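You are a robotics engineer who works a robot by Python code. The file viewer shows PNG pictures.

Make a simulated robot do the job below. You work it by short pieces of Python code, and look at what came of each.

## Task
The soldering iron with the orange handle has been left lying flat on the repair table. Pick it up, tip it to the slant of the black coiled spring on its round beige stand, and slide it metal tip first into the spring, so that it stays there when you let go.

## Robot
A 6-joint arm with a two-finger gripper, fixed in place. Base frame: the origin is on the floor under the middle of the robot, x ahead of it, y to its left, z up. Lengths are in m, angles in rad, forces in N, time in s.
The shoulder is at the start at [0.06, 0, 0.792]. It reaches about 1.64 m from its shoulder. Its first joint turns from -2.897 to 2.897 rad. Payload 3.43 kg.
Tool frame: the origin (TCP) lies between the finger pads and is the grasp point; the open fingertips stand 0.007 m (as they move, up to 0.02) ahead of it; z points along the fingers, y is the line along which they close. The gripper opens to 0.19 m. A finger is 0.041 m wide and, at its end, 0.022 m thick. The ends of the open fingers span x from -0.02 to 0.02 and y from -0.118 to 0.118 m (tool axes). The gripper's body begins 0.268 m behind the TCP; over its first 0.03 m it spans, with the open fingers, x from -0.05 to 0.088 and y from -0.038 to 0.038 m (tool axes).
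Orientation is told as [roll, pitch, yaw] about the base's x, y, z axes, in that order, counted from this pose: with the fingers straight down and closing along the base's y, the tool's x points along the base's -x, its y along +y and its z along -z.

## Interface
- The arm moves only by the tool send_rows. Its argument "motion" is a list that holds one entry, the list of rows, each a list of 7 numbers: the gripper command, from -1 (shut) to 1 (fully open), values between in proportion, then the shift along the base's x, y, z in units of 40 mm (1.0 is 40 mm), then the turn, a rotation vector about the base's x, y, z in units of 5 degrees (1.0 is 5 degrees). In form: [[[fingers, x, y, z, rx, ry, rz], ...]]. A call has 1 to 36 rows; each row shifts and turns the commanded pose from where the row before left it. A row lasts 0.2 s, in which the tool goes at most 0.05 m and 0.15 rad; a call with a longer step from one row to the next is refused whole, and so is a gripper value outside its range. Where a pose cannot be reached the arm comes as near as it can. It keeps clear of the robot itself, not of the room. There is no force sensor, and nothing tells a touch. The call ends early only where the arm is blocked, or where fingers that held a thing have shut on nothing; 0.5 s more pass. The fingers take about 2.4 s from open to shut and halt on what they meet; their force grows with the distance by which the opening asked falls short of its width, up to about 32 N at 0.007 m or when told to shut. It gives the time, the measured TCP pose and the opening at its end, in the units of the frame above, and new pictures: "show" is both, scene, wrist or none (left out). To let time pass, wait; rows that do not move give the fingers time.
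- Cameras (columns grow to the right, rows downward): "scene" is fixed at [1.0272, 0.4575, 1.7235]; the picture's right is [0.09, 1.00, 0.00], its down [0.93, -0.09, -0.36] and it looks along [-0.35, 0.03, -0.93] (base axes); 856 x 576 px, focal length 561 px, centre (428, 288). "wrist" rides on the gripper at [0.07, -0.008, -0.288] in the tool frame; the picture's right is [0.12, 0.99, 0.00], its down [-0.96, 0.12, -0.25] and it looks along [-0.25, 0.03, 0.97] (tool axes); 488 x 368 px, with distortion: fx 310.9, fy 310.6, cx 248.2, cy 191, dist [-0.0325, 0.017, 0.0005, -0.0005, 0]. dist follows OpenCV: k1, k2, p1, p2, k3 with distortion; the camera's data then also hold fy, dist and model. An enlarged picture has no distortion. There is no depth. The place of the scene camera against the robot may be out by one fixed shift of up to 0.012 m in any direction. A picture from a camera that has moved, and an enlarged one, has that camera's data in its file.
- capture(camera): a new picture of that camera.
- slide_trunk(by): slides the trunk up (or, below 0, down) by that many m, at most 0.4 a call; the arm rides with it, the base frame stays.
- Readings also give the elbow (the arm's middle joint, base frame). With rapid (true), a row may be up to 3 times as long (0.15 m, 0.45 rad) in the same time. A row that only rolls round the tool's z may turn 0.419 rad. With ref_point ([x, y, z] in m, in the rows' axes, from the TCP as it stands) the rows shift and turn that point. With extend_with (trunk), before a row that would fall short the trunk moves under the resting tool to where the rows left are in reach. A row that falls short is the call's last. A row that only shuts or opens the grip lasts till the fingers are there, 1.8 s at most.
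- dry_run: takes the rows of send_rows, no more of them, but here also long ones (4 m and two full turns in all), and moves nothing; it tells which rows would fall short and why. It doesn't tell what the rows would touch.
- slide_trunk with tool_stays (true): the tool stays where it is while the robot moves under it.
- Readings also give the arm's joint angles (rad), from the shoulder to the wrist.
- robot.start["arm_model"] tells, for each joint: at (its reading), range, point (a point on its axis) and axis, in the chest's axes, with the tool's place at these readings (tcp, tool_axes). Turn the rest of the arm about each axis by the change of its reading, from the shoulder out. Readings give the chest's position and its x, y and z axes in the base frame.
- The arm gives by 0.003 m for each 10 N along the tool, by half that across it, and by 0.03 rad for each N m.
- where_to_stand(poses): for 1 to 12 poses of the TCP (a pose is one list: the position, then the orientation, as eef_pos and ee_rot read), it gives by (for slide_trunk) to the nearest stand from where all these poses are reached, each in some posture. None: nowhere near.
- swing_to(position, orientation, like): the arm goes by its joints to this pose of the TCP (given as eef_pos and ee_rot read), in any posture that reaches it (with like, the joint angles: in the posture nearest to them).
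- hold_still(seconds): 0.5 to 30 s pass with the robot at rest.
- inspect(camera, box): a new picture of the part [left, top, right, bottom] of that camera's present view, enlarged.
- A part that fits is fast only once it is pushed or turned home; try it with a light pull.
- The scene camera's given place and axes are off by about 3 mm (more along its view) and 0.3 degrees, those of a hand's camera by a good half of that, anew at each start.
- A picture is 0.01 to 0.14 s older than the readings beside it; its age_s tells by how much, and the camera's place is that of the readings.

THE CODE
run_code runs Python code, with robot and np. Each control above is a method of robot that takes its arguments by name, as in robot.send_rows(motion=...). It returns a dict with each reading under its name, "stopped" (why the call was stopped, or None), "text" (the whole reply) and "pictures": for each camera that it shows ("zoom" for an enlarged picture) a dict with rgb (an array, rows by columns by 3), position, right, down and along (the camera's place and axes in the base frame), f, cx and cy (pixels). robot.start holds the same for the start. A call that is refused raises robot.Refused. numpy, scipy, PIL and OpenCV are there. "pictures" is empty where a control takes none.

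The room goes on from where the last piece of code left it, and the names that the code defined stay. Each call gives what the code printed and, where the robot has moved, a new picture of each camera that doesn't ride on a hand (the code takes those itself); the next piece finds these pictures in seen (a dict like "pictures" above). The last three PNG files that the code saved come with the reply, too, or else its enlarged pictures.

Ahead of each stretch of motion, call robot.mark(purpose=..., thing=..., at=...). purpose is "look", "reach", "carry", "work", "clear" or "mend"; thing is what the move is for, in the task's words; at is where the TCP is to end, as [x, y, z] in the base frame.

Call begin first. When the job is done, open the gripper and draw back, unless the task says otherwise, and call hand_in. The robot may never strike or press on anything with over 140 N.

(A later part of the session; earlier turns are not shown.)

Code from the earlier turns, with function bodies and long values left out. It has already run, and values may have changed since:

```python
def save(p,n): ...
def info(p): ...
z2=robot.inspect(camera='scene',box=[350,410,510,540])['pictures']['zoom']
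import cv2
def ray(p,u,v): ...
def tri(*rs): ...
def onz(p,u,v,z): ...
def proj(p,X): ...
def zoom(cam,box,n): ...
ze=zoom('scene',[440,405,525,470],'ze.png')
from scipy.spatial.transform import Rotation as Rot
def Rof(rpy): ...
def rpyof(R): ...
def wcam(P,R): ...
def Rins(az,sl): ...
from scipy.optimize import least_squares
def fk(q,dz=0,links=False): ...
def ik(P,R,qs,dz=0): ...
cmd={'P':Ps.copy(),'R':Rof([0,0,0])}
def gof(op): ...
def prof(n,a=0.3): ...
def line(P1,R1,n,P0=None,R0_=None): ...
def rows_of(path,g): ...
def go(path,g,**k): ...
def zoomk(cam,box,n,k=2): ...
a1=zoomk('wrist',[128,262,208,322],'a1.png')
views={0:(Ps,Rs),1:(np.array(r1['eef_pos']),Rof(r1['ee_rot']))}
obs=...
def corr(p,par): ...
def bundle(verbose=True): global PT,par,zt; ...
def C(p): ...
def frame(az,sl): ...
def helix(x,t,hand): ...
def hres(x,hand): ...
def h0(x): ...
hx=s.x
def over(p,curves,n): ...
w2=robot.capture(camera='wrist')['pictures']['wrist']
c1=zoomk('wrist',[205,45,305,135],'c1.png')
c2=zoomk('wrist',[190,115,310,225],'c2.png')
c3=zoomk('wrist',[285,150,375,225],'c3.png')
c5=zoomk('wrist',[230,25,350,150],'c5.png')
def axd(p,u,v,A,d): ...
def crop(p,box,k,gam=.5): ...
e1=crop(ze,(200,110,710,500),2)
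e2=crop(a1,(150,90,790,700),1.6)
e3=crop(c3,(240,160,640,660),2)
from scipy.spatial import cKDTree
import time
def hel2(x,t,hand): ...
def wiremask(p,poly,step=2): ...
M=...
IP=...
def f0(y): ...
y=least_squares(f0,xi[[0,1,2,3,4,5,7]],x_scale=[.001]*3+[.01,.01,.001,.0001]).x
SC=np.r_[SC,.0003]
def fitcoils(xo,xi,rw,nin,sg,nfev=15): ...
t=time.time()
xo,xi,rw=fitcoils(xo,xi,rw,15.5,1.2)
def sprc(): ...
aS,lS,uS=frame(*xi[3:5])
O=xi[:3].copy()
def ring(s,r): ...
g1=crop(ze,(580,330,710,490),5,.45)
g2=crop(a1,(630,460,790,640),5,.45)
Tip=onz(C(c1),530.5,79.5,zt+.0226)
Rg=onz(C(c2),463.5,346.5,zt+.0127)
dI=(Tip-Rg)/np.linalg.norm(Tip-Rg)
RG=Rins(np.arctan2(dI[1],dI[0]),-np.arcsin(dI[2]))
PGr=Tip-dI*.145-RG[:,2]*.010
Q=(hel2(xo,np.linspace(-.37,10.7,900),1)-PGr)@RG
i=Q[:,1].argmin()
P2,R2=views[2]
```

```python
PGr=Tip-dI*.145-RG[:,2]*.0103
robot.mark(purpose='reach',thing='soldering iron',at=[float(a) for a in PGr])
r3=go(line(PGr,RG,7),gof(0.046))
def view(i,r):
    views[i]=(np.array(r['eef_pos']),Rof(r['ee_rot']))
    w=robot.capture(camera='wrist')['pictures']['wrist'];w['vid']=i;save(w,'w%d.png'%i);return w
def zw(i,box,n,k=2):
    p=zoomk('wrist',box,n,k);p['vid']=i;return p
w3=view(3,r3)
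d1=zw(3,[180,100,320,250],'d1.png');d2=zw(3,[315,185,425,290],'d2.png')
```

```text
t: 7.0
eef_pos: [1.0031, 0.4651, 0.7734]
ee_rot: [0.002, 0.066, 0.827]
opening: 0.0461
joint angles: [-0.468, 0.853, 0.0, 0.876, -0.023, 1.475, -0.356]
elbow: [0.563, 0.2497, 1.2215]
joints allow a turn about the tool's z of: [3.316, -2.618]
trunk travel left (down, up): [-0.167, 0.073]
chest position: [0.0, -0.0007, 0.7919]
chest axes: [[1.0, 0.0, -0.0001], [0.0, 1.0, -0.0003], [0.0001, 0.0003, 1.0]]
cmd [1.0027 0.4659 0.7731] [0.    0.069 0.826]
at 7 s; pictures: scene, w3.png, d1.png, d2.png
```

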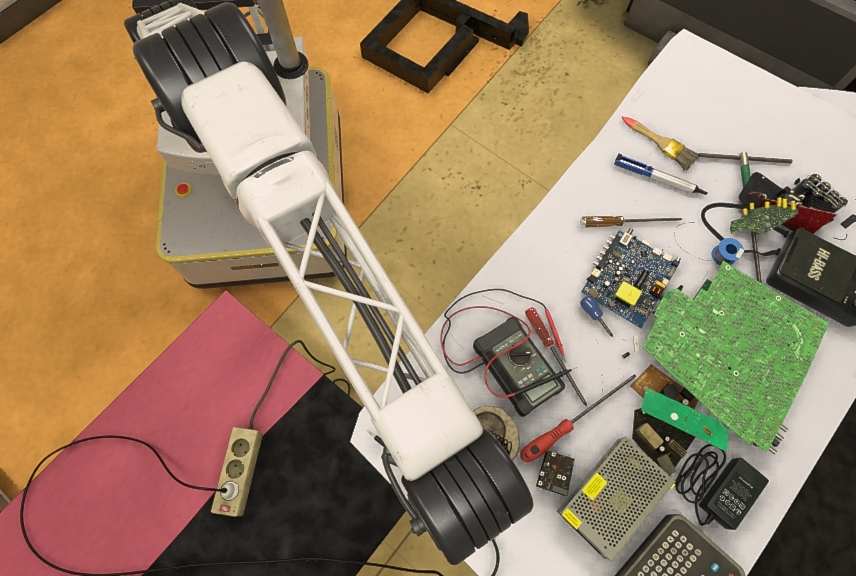

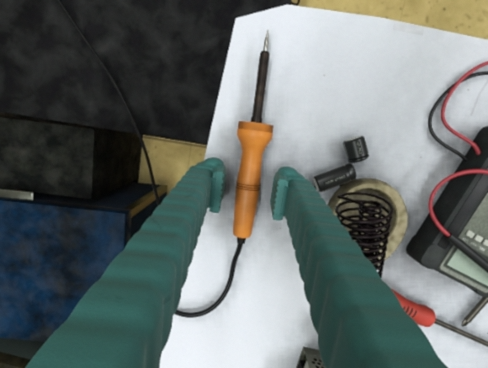

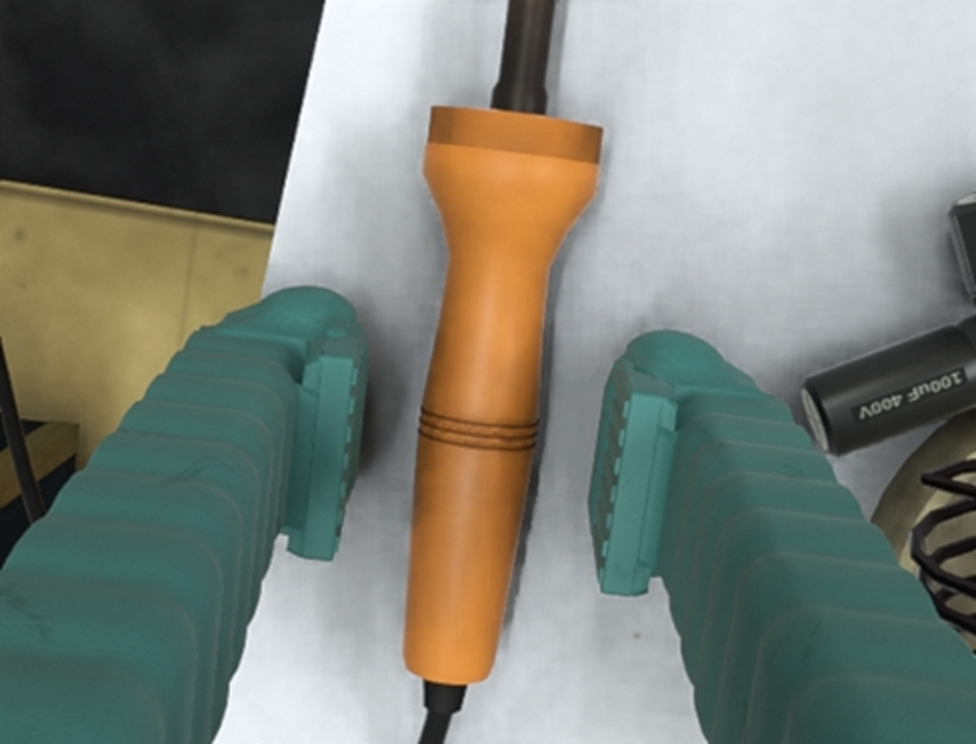

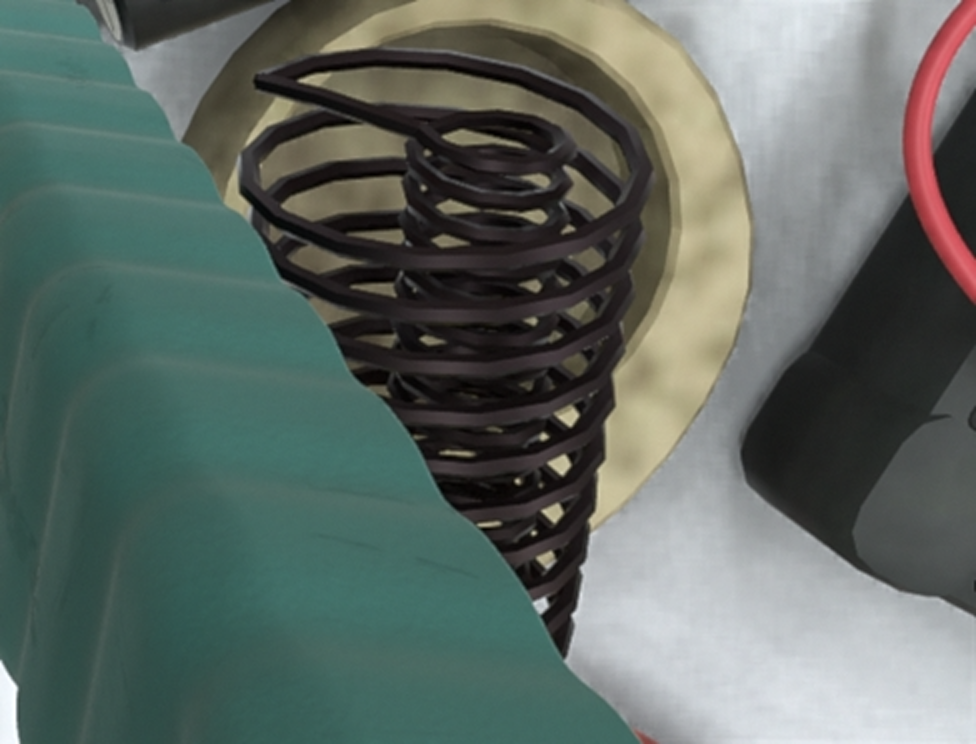

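```python
d3=zw(3,[200,15,340,135],'d3.png')
d4=zw(3,[400,230,488,335],'d4.png')
robot.mark(purpose='reach',thing='soldering iron',at=[float(a) for a in PGr])
r4=go([(cmd['P'],cmd['R'])],-1.0)
w4=view(4,r4)
save(d3,'d3b.png')
d5=zw(4,[200,15,340,135],'d5.png');d6=zw(4,[180,100,320,250],'d6.png')
```

```text
t: 7.9
eef_pos: [1.003, 0.465, 0.7729]
ee_rot: [0.002, 0.066, 0.827]
opening: 0.0221
joint angles: [-0.468, 0.852, 0.0, 0.878, -0.023, 1.473, -0.356]
elbow: [0.5659, 0.2542, 1.2238]
joints allow a turn about the tool's z of: [3.316, -2.618]
trunk travel left (down, up): [-0.167, 0.073]
chest position: [0.0, -0.0007, 0.7919]
chest axes: [[1.0, 0.0, -0.0001], [0.0, 1.0, -0.0002], [0.0001, 0.0002, 1.0]]
cmd [1.0027 0.4659 0.7731] [0.    0.069 0.826]
at 8 s; pictures: scene, d3b.png, d5.png, d6.png
```

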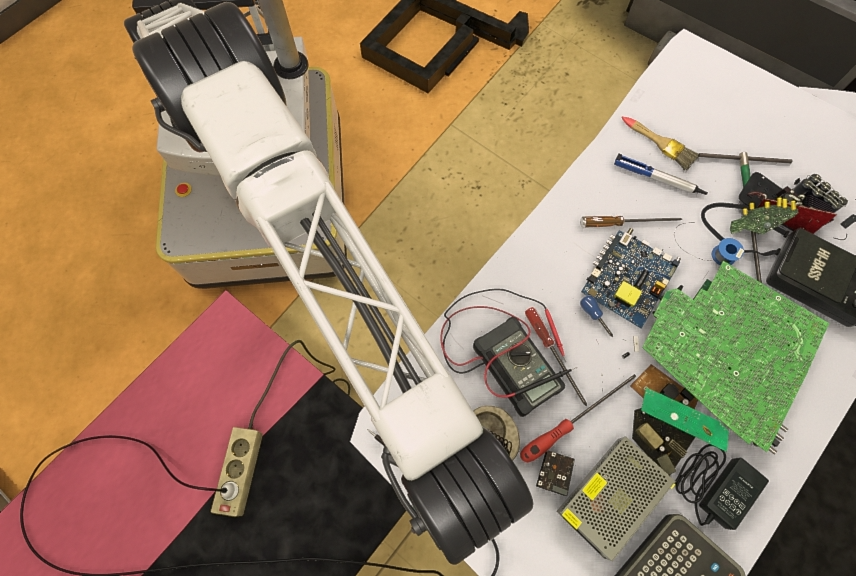

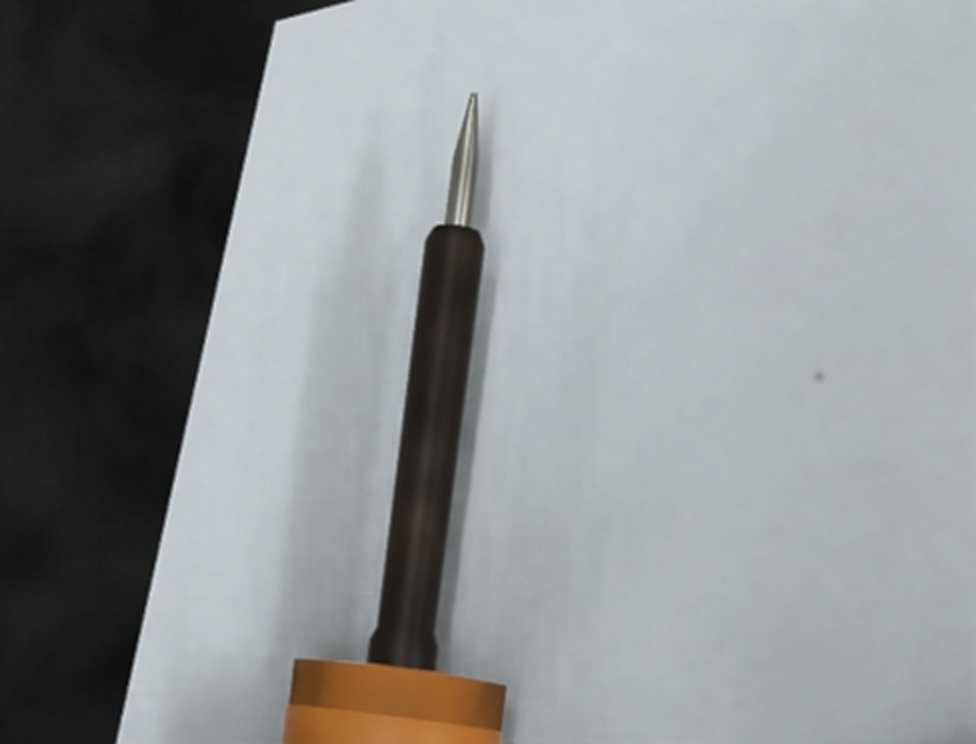

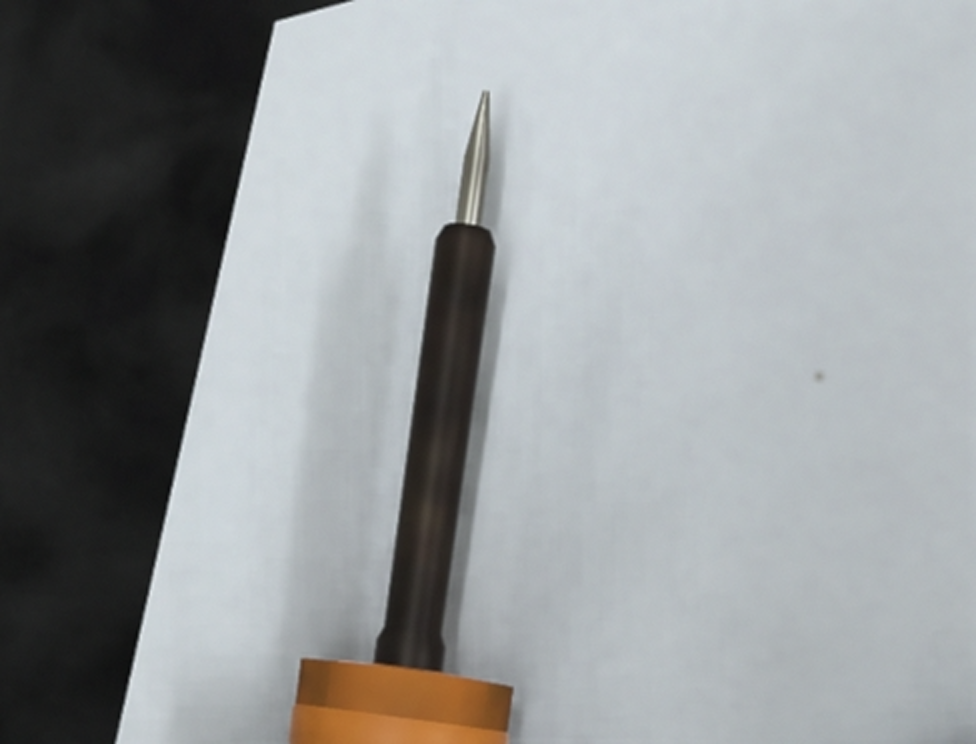

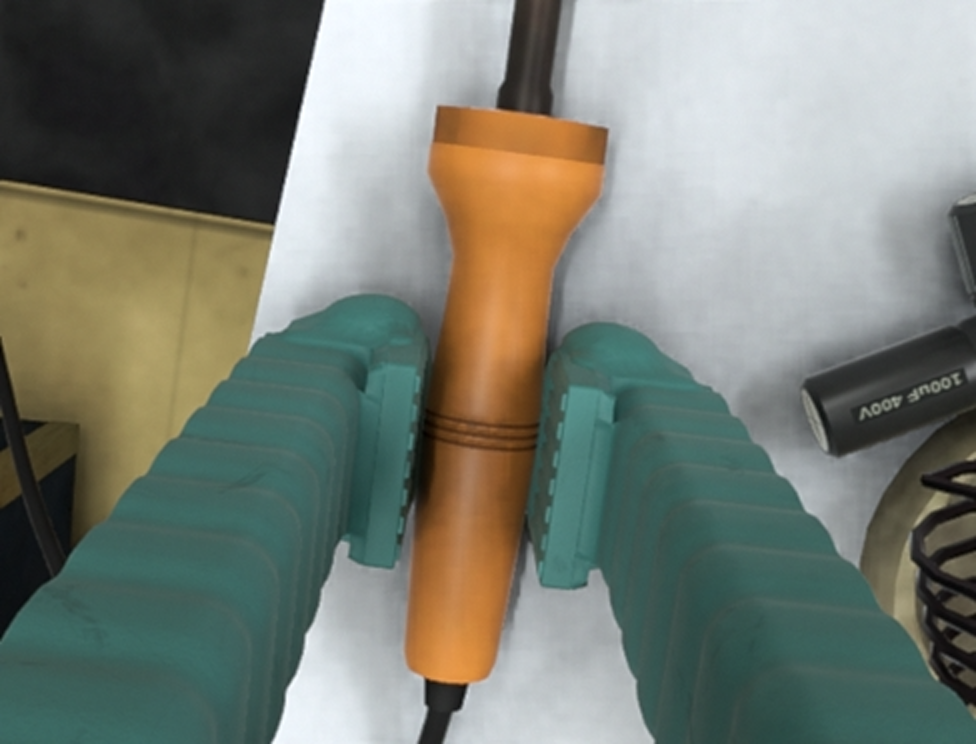

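```python
obs['kink'].append((d2,259,80));obs['T6'].append((d3,819,376));obs['T7'].append((d1,637,635));obs['corner'].append((d3,276,21));obs['itip'].append((d3,474,93));obs['ibar'].append((d3,456,226))
obs.pop('iend')
bundle(False);print(PT['itip'],PT['kink'])
M.append(wiremask(d2,[(285,50),(420,35),(570,80),(660,160),(640,330),(595,510),(575,600),(535,580),(330,310),(235,190),(240,150)],4))
xo,xi,rw=fitcoils(xo,xi,rw,15.5,1.2);print(xi.round(5),np.degrees(xi[3:5]))
aS,lS,uS=frame(*xi[3:5]);O=xi[:3].copy()
P4,R4=views[4]
tipT=R4.T@(onz(C(d5),486.5,91.5,zt+.0226)-P4);rgT=R4.T@(onz(C(d6),482,430,zt+.0127)-P4);print(tipT,rgT)
def Rtool(az,sl,roll): return Rins(az,sl)@Rot.from_rotvec([roll,0,0]).as_matrix()
roll=np.radians(-25);RI=Rtool(xi[3],xi[4],roll);print('up',-RI[:,2])
PI=O-aS*.022-RI@tipT;print(PI)
def ramp(t,t0,t1,a=.25):
    x=np.linspace(0,1,401);v=np.minimum(1,np.minimum(x,1-x)/a);s=np.cumsum(v);return np.interp((t-t0)/(t1-t0),x,s/s[-1])
az0=np.arctan2(dI[1],dI[0])%(2*np.pi);sl0=-np.arcsin(dI[2]);N=32;path=[]
for k in range(1,N+1):
    t=k/N;p=cmd['P']+(PI-cmd['P'])*ramp(t,.12,.85,.4)
    p[2]=cmd['P'][2]+(0.91-cmd['P'][2])*ramp(t,0,.36,.4)+(PI[2]-.91)*ramp(t,.65,1,.5)
    s=ramp(t,.5,1,.4)
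    path.append((p,Rtool(az0+(xi[3]-az0)*ramp(t,.13,1,.18),sl0+(xi[4]-sl0)*s,roll*s)))
rows=np.array(rows_of(path,-1));print(np.linalg.norm(rows[:,1:4],axis=1).max()*.04,np.radians(5*np.linalg.norm(rows[:,4:],axis=1).max()))
tr=cKDTree(hel2(xo,np.linspace(-.37,10.7,900),1))
print([round(float(tr.query(p+np.linspace(tipT,[-.06,0,.01],30)@r.T)[0].min()),3) for p,r in path])
q=np.array(r4['joint angles'])
for p,r in path[3::4]+[(PI+aS*.1,RI)]: q,e=ik(p,r,q);print(q.round(2),round(e,4))
print(robot.dry_run(motion=[rows_of(path+[(PI+aS*.035*i,RI) for i in (1,2,3)],-1)])['text'])
```

```text
cost 19.037302432646317 table 0.7499520234125012 2.241069071890067
s [-2.  -5.1  0.7 -2.4  1.1 -2.1]
w [ 0.3 -1.1 -0.2 -0.5  2.7 -3.6]
0 [ 0.1  0.2  0.1  0.6 -0.2 -0. ]
1 [-0.1 -0.2 -0.2 -0.5  0.3 -0.2]
2 [ 0.4  0.5 -0.2  0.8 -0.6  0.4]
3 [-0.3 -0.5  0.3 -0.6  0.4  0.2]
[0.90278863 0.35827326 0.76301381] [0.94160231 0.50631224 0.81844463]
rms 0.15111191220032827
[ 0.92669  0.52178  0.83292  1.03799  0.24098  0.00757 -0.       0.00437
  0.00765 -0.00683] [59.47217    13.80741316]
[0.14274633 0.00298493 0.00978969] [-0.00000467  0.00216921  0.01027439]
up [-0.25416564  0.40098767  0.88011858]
[0.84045729 0.3890141  0.8796342 ]
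0.020119834282744838 0.13808444840723866
[0.089, 0.085, 0.08, 0.075, 0.07, 0.068, 0.07, 0.075, 0.08, 0.085, 0.088, 0.09, 0.093, 0.097, 0.103, 0.11, 0.117, 0.123, 0.126, 0.128, 0.126, 0.12, 0.111, 0.098, 0.082, 0.063, 0.045, 0.03, 0.024, 0.024, 0.026, 0.027]
[-0.47  0.85  0.    0.81 -0.02  1.54 -0.36] 0.0
[-0.46  0.84  0.    0.69 -0.01  1.68 -0.17] 0.0
[-0.45  0.76  0.    0.81  0.02  1.64  0.32] 0.0
[-0.44  0.64  0.    1.04  0.05  1.51  0.81] 0.0
[-0.44  0.49  0.    1.3   0.04  1.3   1.32] 0.0
[-0.54  0.38  0.    1.53 -0.18  1.07  2.  ] 0.0
[-0.66  0.44  0.    1.52 -0.46  1.18  2.7 ] 0.0
[-0.69  0.5   0.    1.45 -0.51  1.3   2.91] 0.0
[-0.72  0.65  0.    1.23 -0.5   1.38  2.9 ] 0.0
every row is in reach
at 8 s; pictures: scene
```

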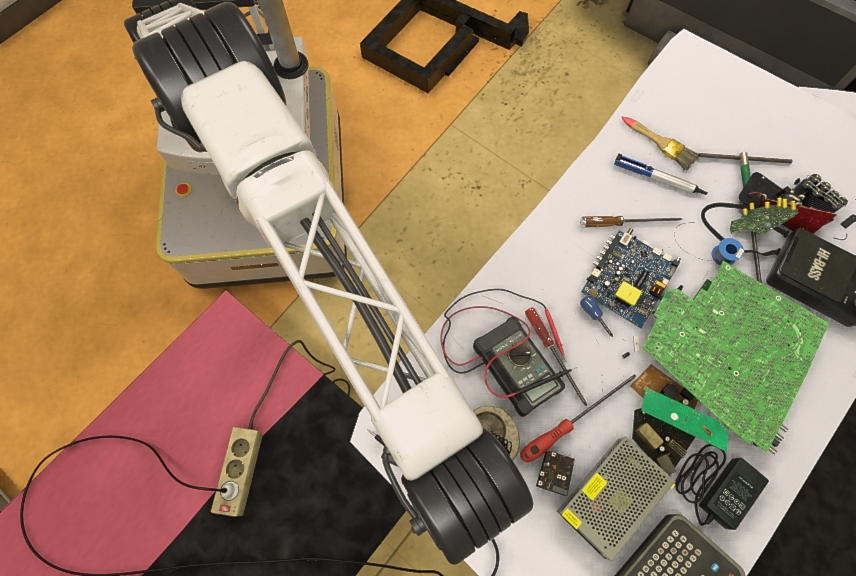

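```python
for nm in ('itip','ibar','corner','T6','T7'):
    print(nm,PT[nm].round(4),[round(float(np.linalg.norm(proj(C(p),PT[nm])[0]-[u+.5,v+.5])),1) for p,u,v in obs[nm]])
print('end',tri(ray(C(c2),427,627),ray(C(z2),580,438),ray(C(a1),55,585),ray(C(d1),441,708)))
print('collar',tri(ray(C(c2),500,42),ray(C(z2),320,227),ray(C(d1),517,117),ray(C(d3),400,673),ray(C(c1),462,628)))
for zt_,ze_ in [(.773,.7592),(.766,.766),(.763,.765),(.763,.768)]:
    A=onz(C(d3),474.5,93.5,zt_);B=onz(C(d1),448,672,ze_);d=(A-B)/np.linalg.norm(A-B)
    print(zt_,ze_,[axd(a1,*uv,A,d) for uv in [(2,292),(50,408),(87,497),(78,568),(28,595)]],[axd(d1,*uv,A,d) for uv in [(404,655),(494,665),(410,560),(512,570),(424,705),(461,708)]])
```

```text
itip [0.9028 0.3583 0.763 ] [0.6, 1.2, 0.4]
ibar [0.916  0.3723 0.7658] [0.5, 0.9, 0.1]
corner [0.918  0.329  0.7471] [0.5, 0.4, 0.2]
T6 [0.8788 0.421  0.7499] [0.6, 0.6, 0.8]
T7 [1.0009 0.5229 0.75  ] [0.5, 0.4, 0.7]
end (array([1.04082664, 0.50697079, 0.76548485]), [0.00017028180369912813, 0.0005379116606472757, 0.00018195157659879583, 0.0001985231661747076])
collar (array([0.96033902, 0.41993802, 0.77494237]), [9.66963908396788e-05, 7.646259159029001e-05, 0.00014594091378274625, 8.88599791993266e-05, 0.00026836663734762257])
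0.773 0.7592 [(0.1592, 0.0088), (0.1785, 0.0067), (0.1936, 0.005), (0.2024, -0.0006), (0.2015, -0.0079)] [(0.1921, -0.0094), (0.1918, 0.0094), (0.1714, -0.0104), (0.1707, 0.0104), (0.2027, -0.004), (0.2023, 0.0037)]
0.766 0.766 [(0.1593, 0.0111), (0.1781, 0.0098), (0.1928, 0.0087), (0.2014, 0.0035), (0.201, -0.0038)] [(0.1916, -0.0092), (0.1913, 0.0092), (0.1718, -0.0102), (0.1712, 0.0103), (0.2017, -0.0039), (0.2014, 0.0037)]
0.763 0.765 [(0.1606, 0.0104), (0.1794, 0.0091), (0.194, 0.0081), (0.2027, 0.003), (0.2023, -0.0043)] [(0.1929, -0.0092), (0.1926, 0.0092), (0.1731, -0.0103), (0.1725, 0.0103), (0.203, -0.0039), (0.2026, 0.0037)]
0.763 0.768 [(0.1598, 0.0118), (0.1784, 0.0106), (0.1929, 0.0098), (0.2016, 0.0047), (0.2012, -0.0025)] [(0.192, -0.0091), (0.1917, 0.0091), (0.1724, -0.0102), (0.1718, 0.0102), (0.2019, -0.0039), (0.2016, 0.0036)]
at 8 s; pictures: none, as the robot has not moved
```

```python
tipT=R4.T@(onz(C(d5),486.5,91.5,.7658)-P4);endT=R4.T@(onz(C(d6),450,672,.7662)-P4);dT=(tipT-endT)/np.linalg.norm(tipT-endT);print(tipT,endT,dT)
def align(R,dT,a):
    v=R@dT;w=np.cross(v,a);return Rot.from_rotvec(w/np.linalg.norm(w)*np.arcsin(np.linalg.norm(w))).as_matrix()@R
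roll=np.radians(-22);RI=align(Rtool(xi[3],xi[4],roll),dT,aS)
PI=O-aS*.022-RI@tipT
az1=np.arctan2(RI[1,0],RI[0,0]);sl1=-np.arcsin(RI[2,0]);ro1=Rot.from_matrix(Rins(az1,sl1).T@RI).as_rotvec()[0]
N=31;path=[]
for k in range(1,N+1):
    t=k/N;p=cmd['P']+(PI-cmd['P'])*ramp(t,.12,.85,.4)
    p[2]=cmd['P'][2]+(0.91-cmd['P'][2])*ramp(t,0,.36,.4)+(PI[2]-.91)*ramp(t,.65,1,.5)
    s=ramp(t,.5,1,.4)
    path.append((p,Rtool(az0+(az1-az0)*ramp(t,.13,1,.18),sl0+(sl1-sl0)*s,ro1*s)))
dr=robot.dry_run(motion=[rows_of(path+[(PI+aS*.035*i,RI) for i in (1,2,3)],-1)])['text'];print(dr)
assert 'every row' in dr
robot.mark(purpose='carry',thing='soldering iron',at=[float(a) for a in PI])
r5=go(path,-1.0)
w5=view(5,r5)
f1=zw(5,[200,0,340,125],'f1.png')
f2=zoom('scene',[400,375,530,470],'f2.png');f2['vid']='s'
```

```text
[0.14441818 0.0032409  0.01666747] [-0.0491107   0.00173116  0.00347207] [0.99765339 0.00778282 0.06802312]
every row is in reach
t: 14.5
eef_pos: [0.8406, 0.3868, 0.8776]
ee_rot: [0.373, -0.181, -2.071]
opening: 0.0221
joint angles: [-0.651, 0.471, 0.0, 1.475, -0.44, 1.234, 2.841]
elbow: [0.3479, 0.2201, 1.4037]
joints allow a turn about the tool's z of: [0.175, -5.76]
trunk travel left (down, up): [-0.167, 0.073]
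chest position: [0.0, -0.0006, 0.7919]
chest axes: [[1.0, 0.0, -0.0002], [0.0, 1.0, -0.0003], [0.0002, 0.0003, 1.0]]
cmd [0.841  0.3853 0.8782] [ 0.377 -0.181 -2.07 ]
at 15 s; pictures: scene, w5.png, f1.png, f2.png
```

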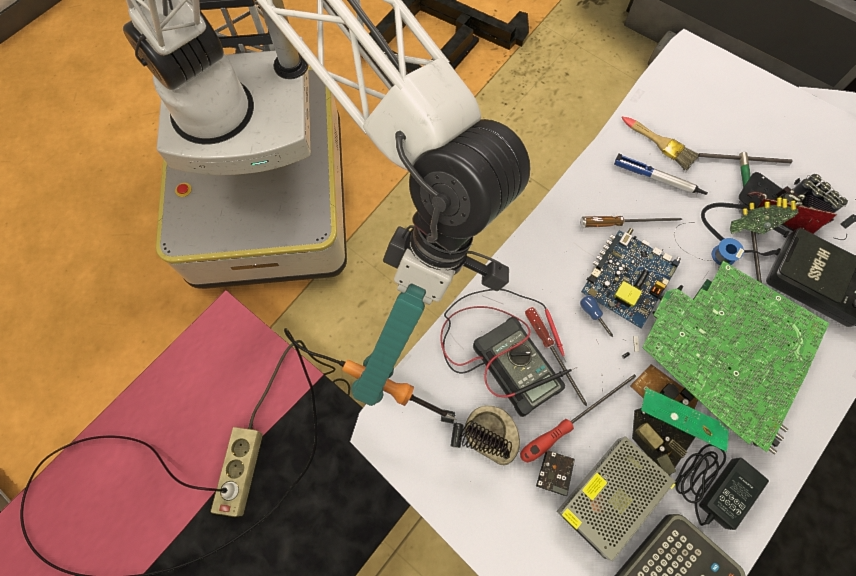

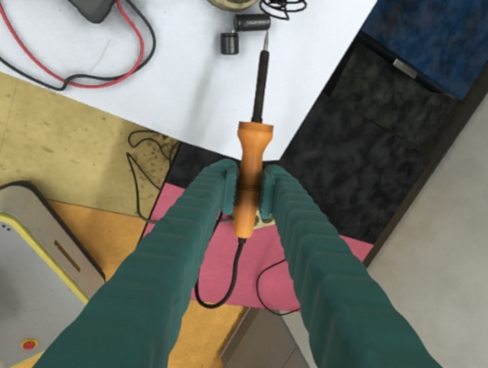

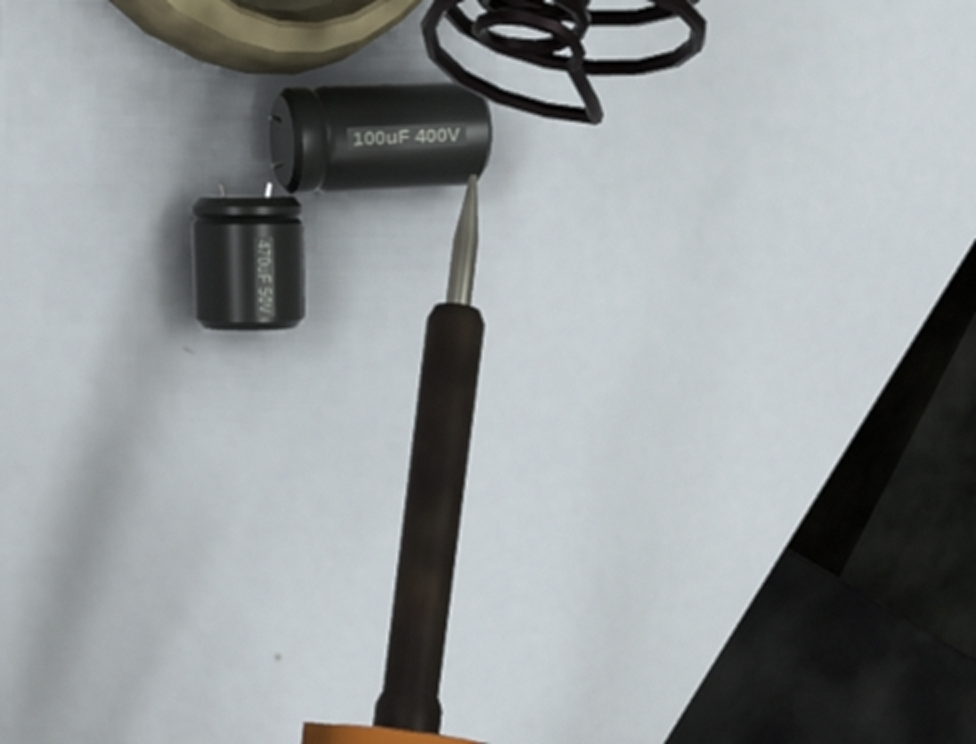

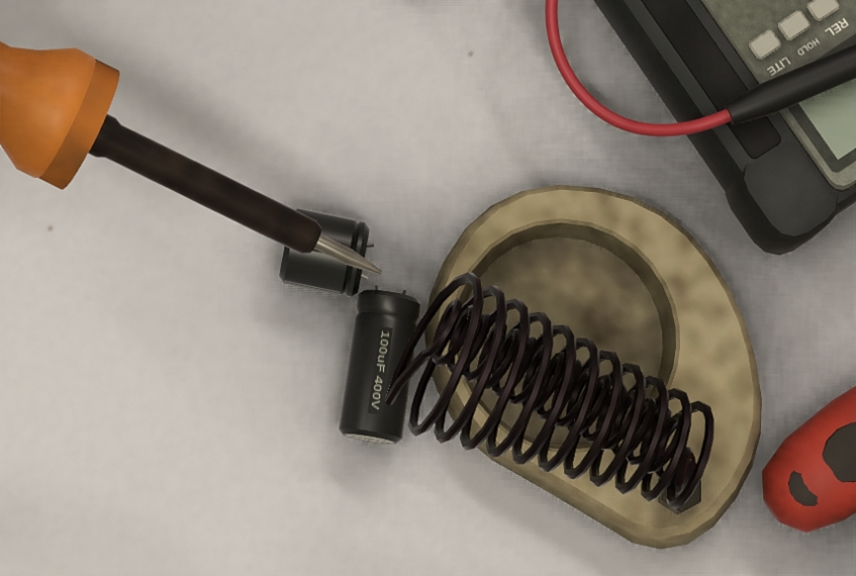

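```python
f3=zw(5,[215,0,315,65],'f3.png');f4=zw(5,[180,100,320,250],'f4.png')
f5=zoom('scene',[325,345,465,435],'f5.png');f5['vid']='s'
print(proj(C(f1),PT['kink']),proj(C(f1),PT['T6']),proj(C(f2),PT['kink']),proj(C(f2),PT['T6']))
```

```text
[[579.72473238 114.11508237]] [[265.97674306 655.65874624]] [[389.0603579 402.2432946]] [[ 51.77864855 228.86448936]]
at 15 s; pictures: f3.png, f4.png, f5.png
```

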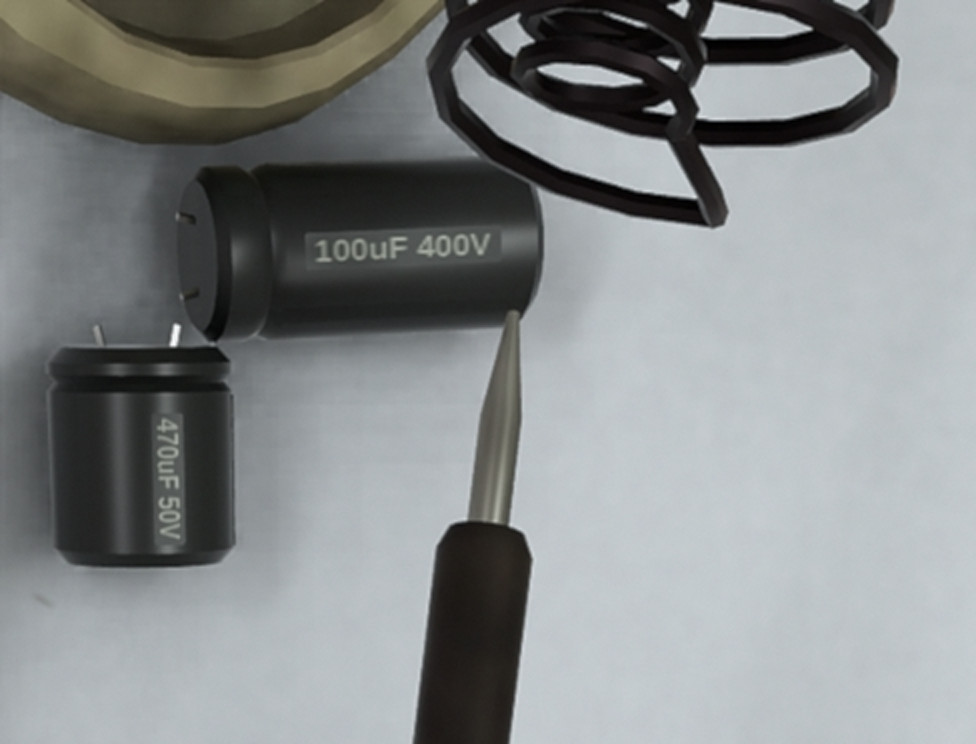

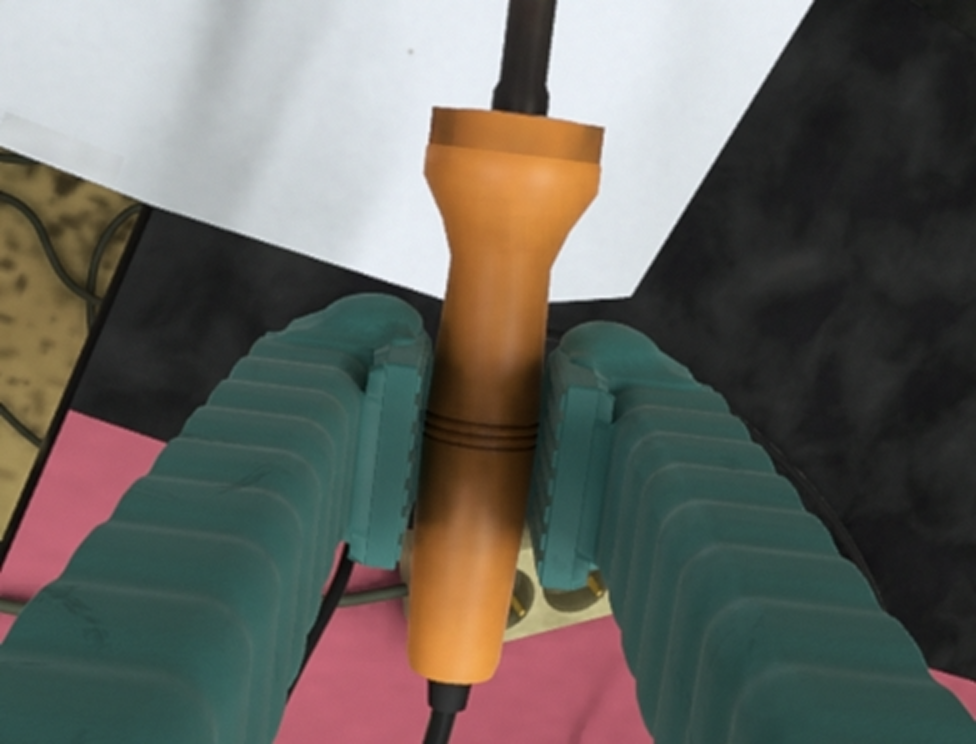

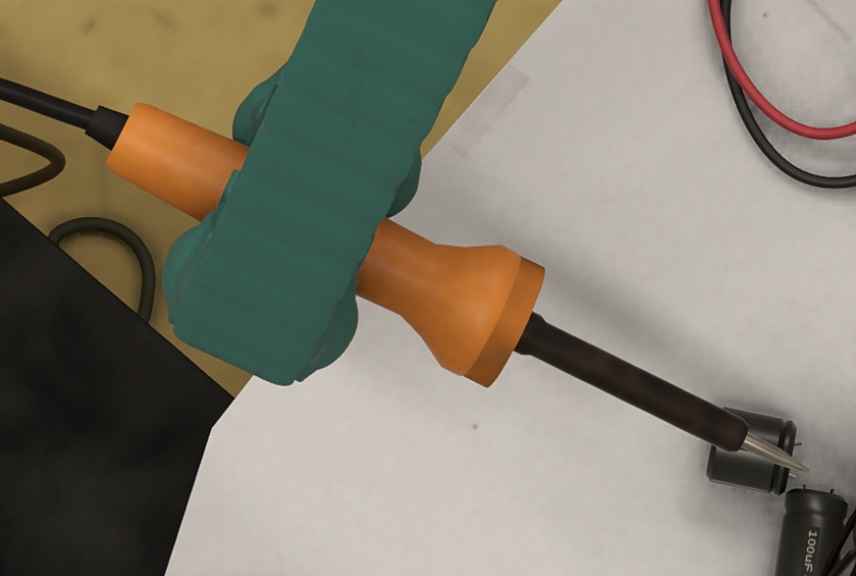

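```python
obs['kink'].append((f3,716,218));obs['T6']+=[(f1,278,657),(f5,475,427)];obs['corner'].append((f4,632,296))
obs['htip']=[(f3,513,311),(f1,473,175),(f2,381,273),(f5,809,470)]
obs['hbar']=[(f3,488,526),(f2,318,240)]
obs['hcol']=[(f4,518.5,117),(f5,517,327),(f2,92,130)]
obs['hend']=[(f4,447,708),(f5,93,119)]
obs['T8']=[(f3,42,600),(ze,48,45),(c5,695,602)]
obs['pin']=[(f3,97,325),(ze,193,92)]
bundle(False)
for nm in ('kink','T6','T8','pin','corner','htip','hbar','hcol','hend','itip'):
    print(nm,PT[nm].round(4),[round(float(np.linalg.norm(proj(C(p),PT[nm])[0]-[u+.5,v+.5])),1) for p,u,v in obs[nm]])
M.append(wiremask(f3,[(450,3),(915,3),(915,150),(735,240),(560,215),(545,155),(470,150),(415,70)],3))
xo,xi,rw=fitcoils(xo,xi,rw,15.5,2);xo,xi,rw=fitcoils(xo,xi,rw,15.5,1.2);print(xi.round(5),np.degrees(xi[3:5]),np.degrees(xo[3:5]))
aS,lS,uS=frame(*xi[3:5]);O=xi[:3].copy();FS=np.stack([aS,lS,uS],1)
P5,R5=views[5]
for nm in ('htip','hbar','hcol','hend'): print(nm,'spring frame mm',((PT[nm]-O)@FS*1000).round(1),'tool',(R5.T@(PT[nm]-P5)).round(4))
over(f3,sprc(),'o1.png');over(f2,sprc(),'o2.png');over(d2,sprc(),'o3.png')
```

```text
cost 21.746078445008337 table 0.749979702649251 2.0213555623781576
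s [-0.9 -6.4  0.6 -1.7  1.2 -1. ]
w [-0.9 -1.1 -0.5 -0.9  2.7 -4.9]
0 [ 0.1  0.2  0.1  0.6 -0.2 -0.1]
1 [-0.1 -0.2 -0.1 -0.4  0.2 -0.2]
2 [ 0.4  0.5 -0.2  0.8 -0.6  0.4]
3 [-0.3 -0.5  0.3 -0.7  0.4  0.1]
5 [-0.   0.  -0.1 -0.   0.1  0.2]
kink [0.9426 0.5055 0.8188] [0.6, 0.9, 0.5, 0.7, 0.8]
T6 [0.8799 0.4201 0.75  ] [0.3, 0.1, 0.4, 0.1, 0.6]
T8 [0.8815 0.4836 0.7499] [0.4, 0.9, 0.6]
pin [0.8946 0.5099 0.7605] [0.4, 0.8]
corner [0.9197 0.329  0.7508] [0.9, 0.5, 0.8, 0.4]
htip [0.9123 0.5064 0.8376] [0.3, 0.0, 1.0, 1.0]
hbar [0.9033 0.4908 0.8426] [0.0, 0.1]
hcol [0.8724 0.4359 0.8574] [0.1, 0.1, 0.3]
hend [0.8156 0.3355 0.8852] [0.1, 0.2]
itip [0.9042 0.3576 0.7646] [0.7, 1.1, 0.3]
rms 0.16047862849805566
rms 0.1491613213419871
[ 0.92767  0.52101  0.83314  1.03946  0.24144  0.00757 -0.00001  0.00437
  0.00697 -0.00919] [59.55656571 13.83320769] [64.14133506 13.72350944]
htip spring frame mm [-20.9   5.9  -0.5] tool [ 0.1443 -0.0001  0.0153]
hbar spring frame mm [-39.5   5.8  -0. ] tool [0.1257 0.0001 0.0136]
hcol spring frame mm [-104.2    4.6   -0.7] tool [0.061  0.0006 0.0103]
hend spring frame mm [-222.9    2.6   -1.2] tool [-0.0575  0.0015  0.0035]
at 15 s; pictures: o1.png, o2.png, o3.png
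```

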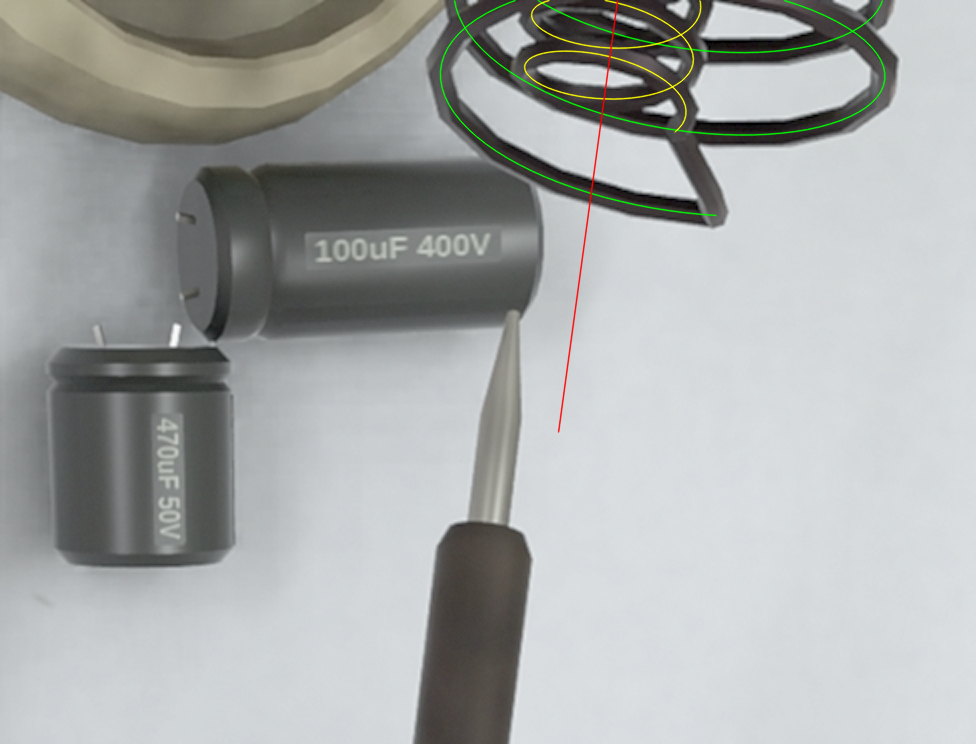

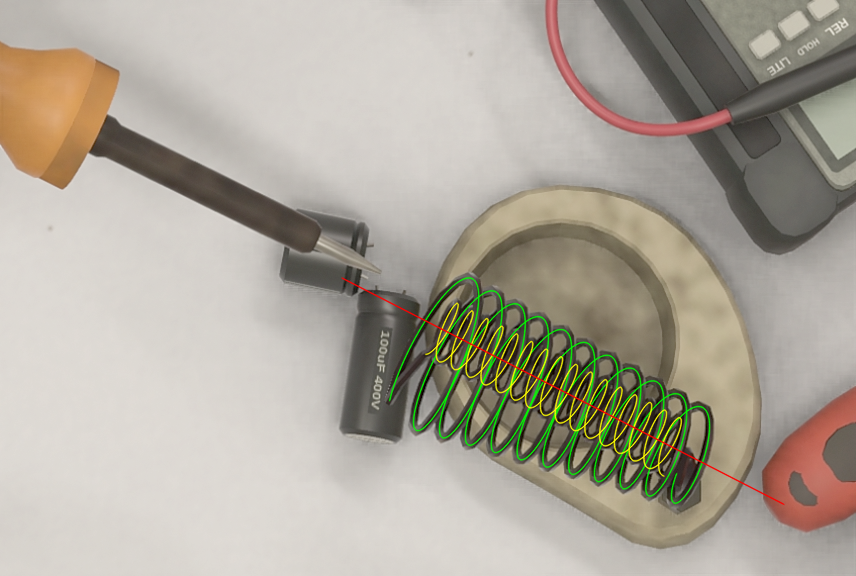

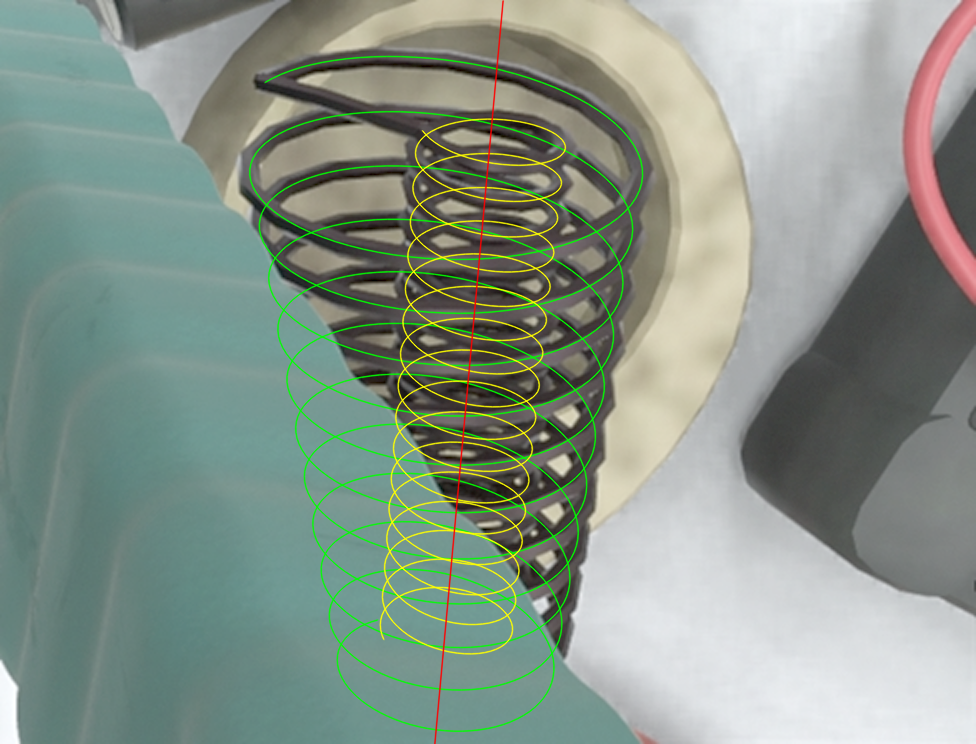

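```python
tipT=R5.T@(PT['htip']-P5);endT=R5.T@(PT['hend']-P5);dT=(tipT-endT)/np.linalg.norm(tipT-endT)
Rm=align(R5,dT,aS)
dP=cmd['P']-P5;dR=cmd['R']@R5.T
def tgt(s,dl=0,du=0): return O+aS*s+lS*dl+uS*du-Rm@tipT+dP*.7,dR@Rm
P1,R1=tgt(.010);D=P1-cmd['P'];Da=aS*(D@aS);rv=Rot.from_matrix(R1@cmd['R'].T).as_rotvec()
path=[(cmd['P']+Da*ramp(k/6,0,1,.3)+(D-Da)*ramp(k/6,0,.55,.4),Rot.from_rotvec(rv*ramp(k/6,0,.55,.4)).as_matrix()@cmd['R']) for k in range(1,7)]
robot.mark(purpose='carry',thing='soldering iron',at=[float(a) for a in tgt(.077)[0]])
r6=go(path,-1.0);w6=view(6,r6);P6,R6=views[6]
print('tip',((P6+R6@tipT-O)@FS*1000).round(1),'end',((P6+R6@endT-O)@FS*1000).round(1))
h1=zw(6,[215,0,315,65],'h1.png');h2=zoom('scene',[400,375,530,470],'h2.png');h2['vid']='s'
ax=[(O+np.outer([-.15,.1],aS),(255,0,0))]
over(h1,sprc()[:2]+ax,'o1.png');over(h2,ax,'o2.png')
```

```text
t: 16.1
eef_pos: [0.8601, 0.4112, 0.8718]
ee_rot: [0.385, -0.186, -2.084]
opening: 0.0221
joint angles: [-0.665, 0.517, 0.0, 1.408, -0.447, 1.264, 2.862]
elbow: [0.3649, 0.2432, 1.3844]
joints allow a turn about the tool's z of: [0.0, -5.76]
trunk travel left (down, up): [-0.167, 0.073]
chest position: [0.0, -0.0006, 0.7919]
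chest axes: [[1.0, 0.0, -0.0001], [0.0, 1.0, -0.0003], [0.0001, 0.0003, 1.0]]
cmd [0.8593 0.41   0.8716] [ 0.381 -0.184 -2.087]
tip [10.5 -0.5  0.6] end [-191.6   -1.1    0.8]
at 16 s; pictures: scene, h2.png, o1.png, o2.png
```

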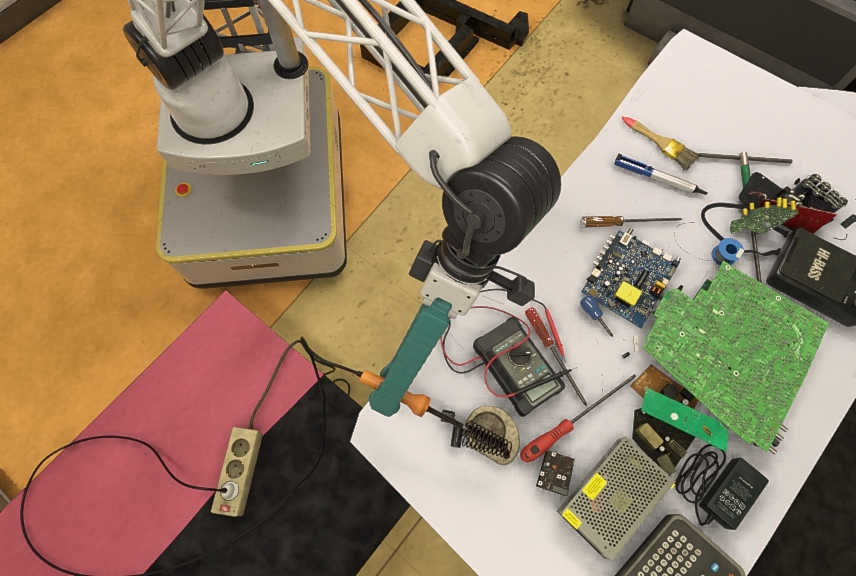

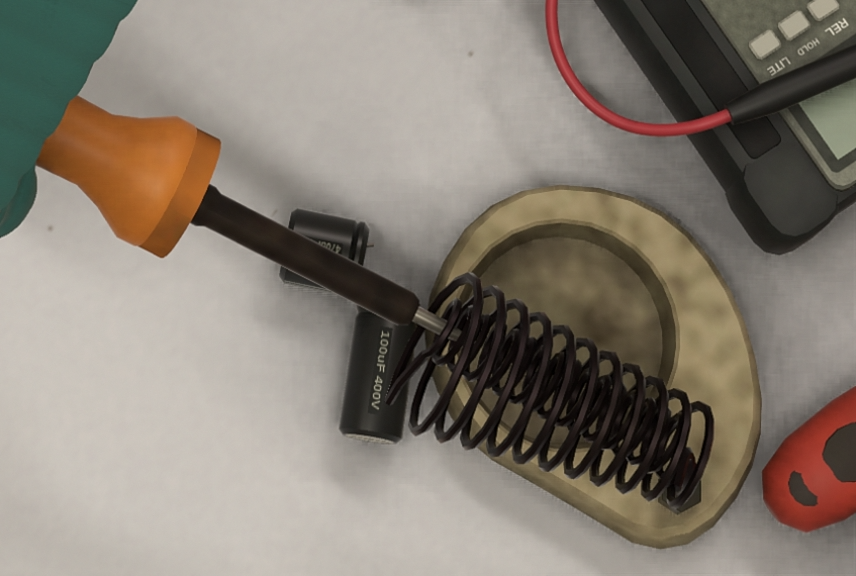

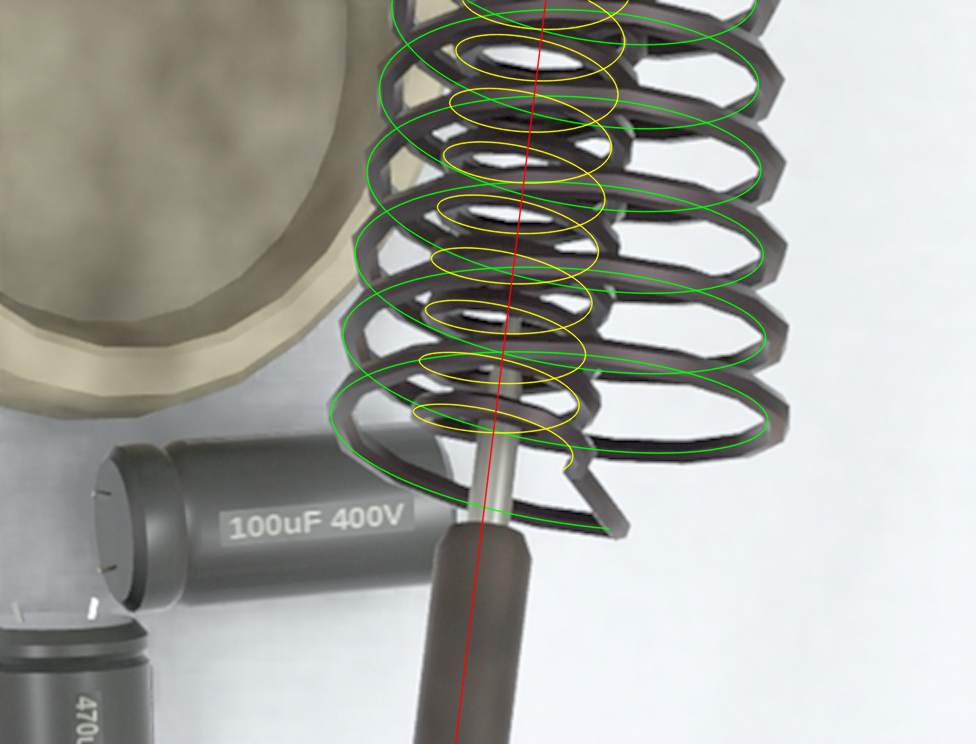

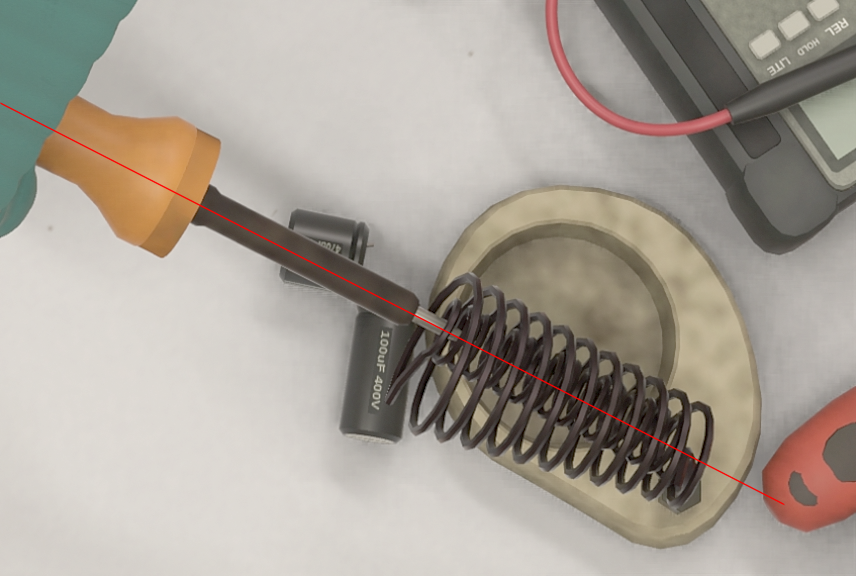

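```python
robot.mark(purpose='work',thing='soldering iron into the coiled spring',at=[float(a) for a in tgt(.078)[0]])
r7=go(line(cmd['P']+aS*.047-lS*.0003-uS*.0003,cmd['R'],8),-1.0);w7=view(7,r7);P7,R7=views[7]
print('tip',((P7+R7@tipT-O)@FS*1000).round(1),'end',((P7+R7@endT-O)@FS*1000).round(1))
i1=zw(7,[200,10,340,135],'i1.png');i2=zoom('scene',[400,375,530,470],'i2.png');i2['vid']='s'
over(i1,[],'o1.png');over(i2,sprc()[:1]+ax,'o2.png')
```

```text
t: 18.0
eef_pos: [0.8824, 0.4487, 0.8596]
ee_rot: [0.385, -0.186, -2.084]
opening: 0.0221
joint angles: [-0.684, 0.585, 0.0, 1.309, -0.442, 1.3, 2.864]
elbow: [0.3925, 0.2725, 1.3552]
joints allow a turn about the tool's z of: [0.0, -5.76]
trunk travel left (down, up): [-0.167, 0.073]
chest position: [0.0, -0.0006, 0.7919]
chest axes: [[1.0, 0.0, -0.0002], [0.0, 1.0, -0.0004], [0.0002, 0.0004, 1.0]]
cmd [0.8826 0.4492 0.8601] [ 0.381 -0.184 -2.087]
tip [55.8 -0.8 -0.8] end [-146.3   -1.3   -0.6]
at 18 s; pictures: scene, i2.png, o1.png, o2.png
```

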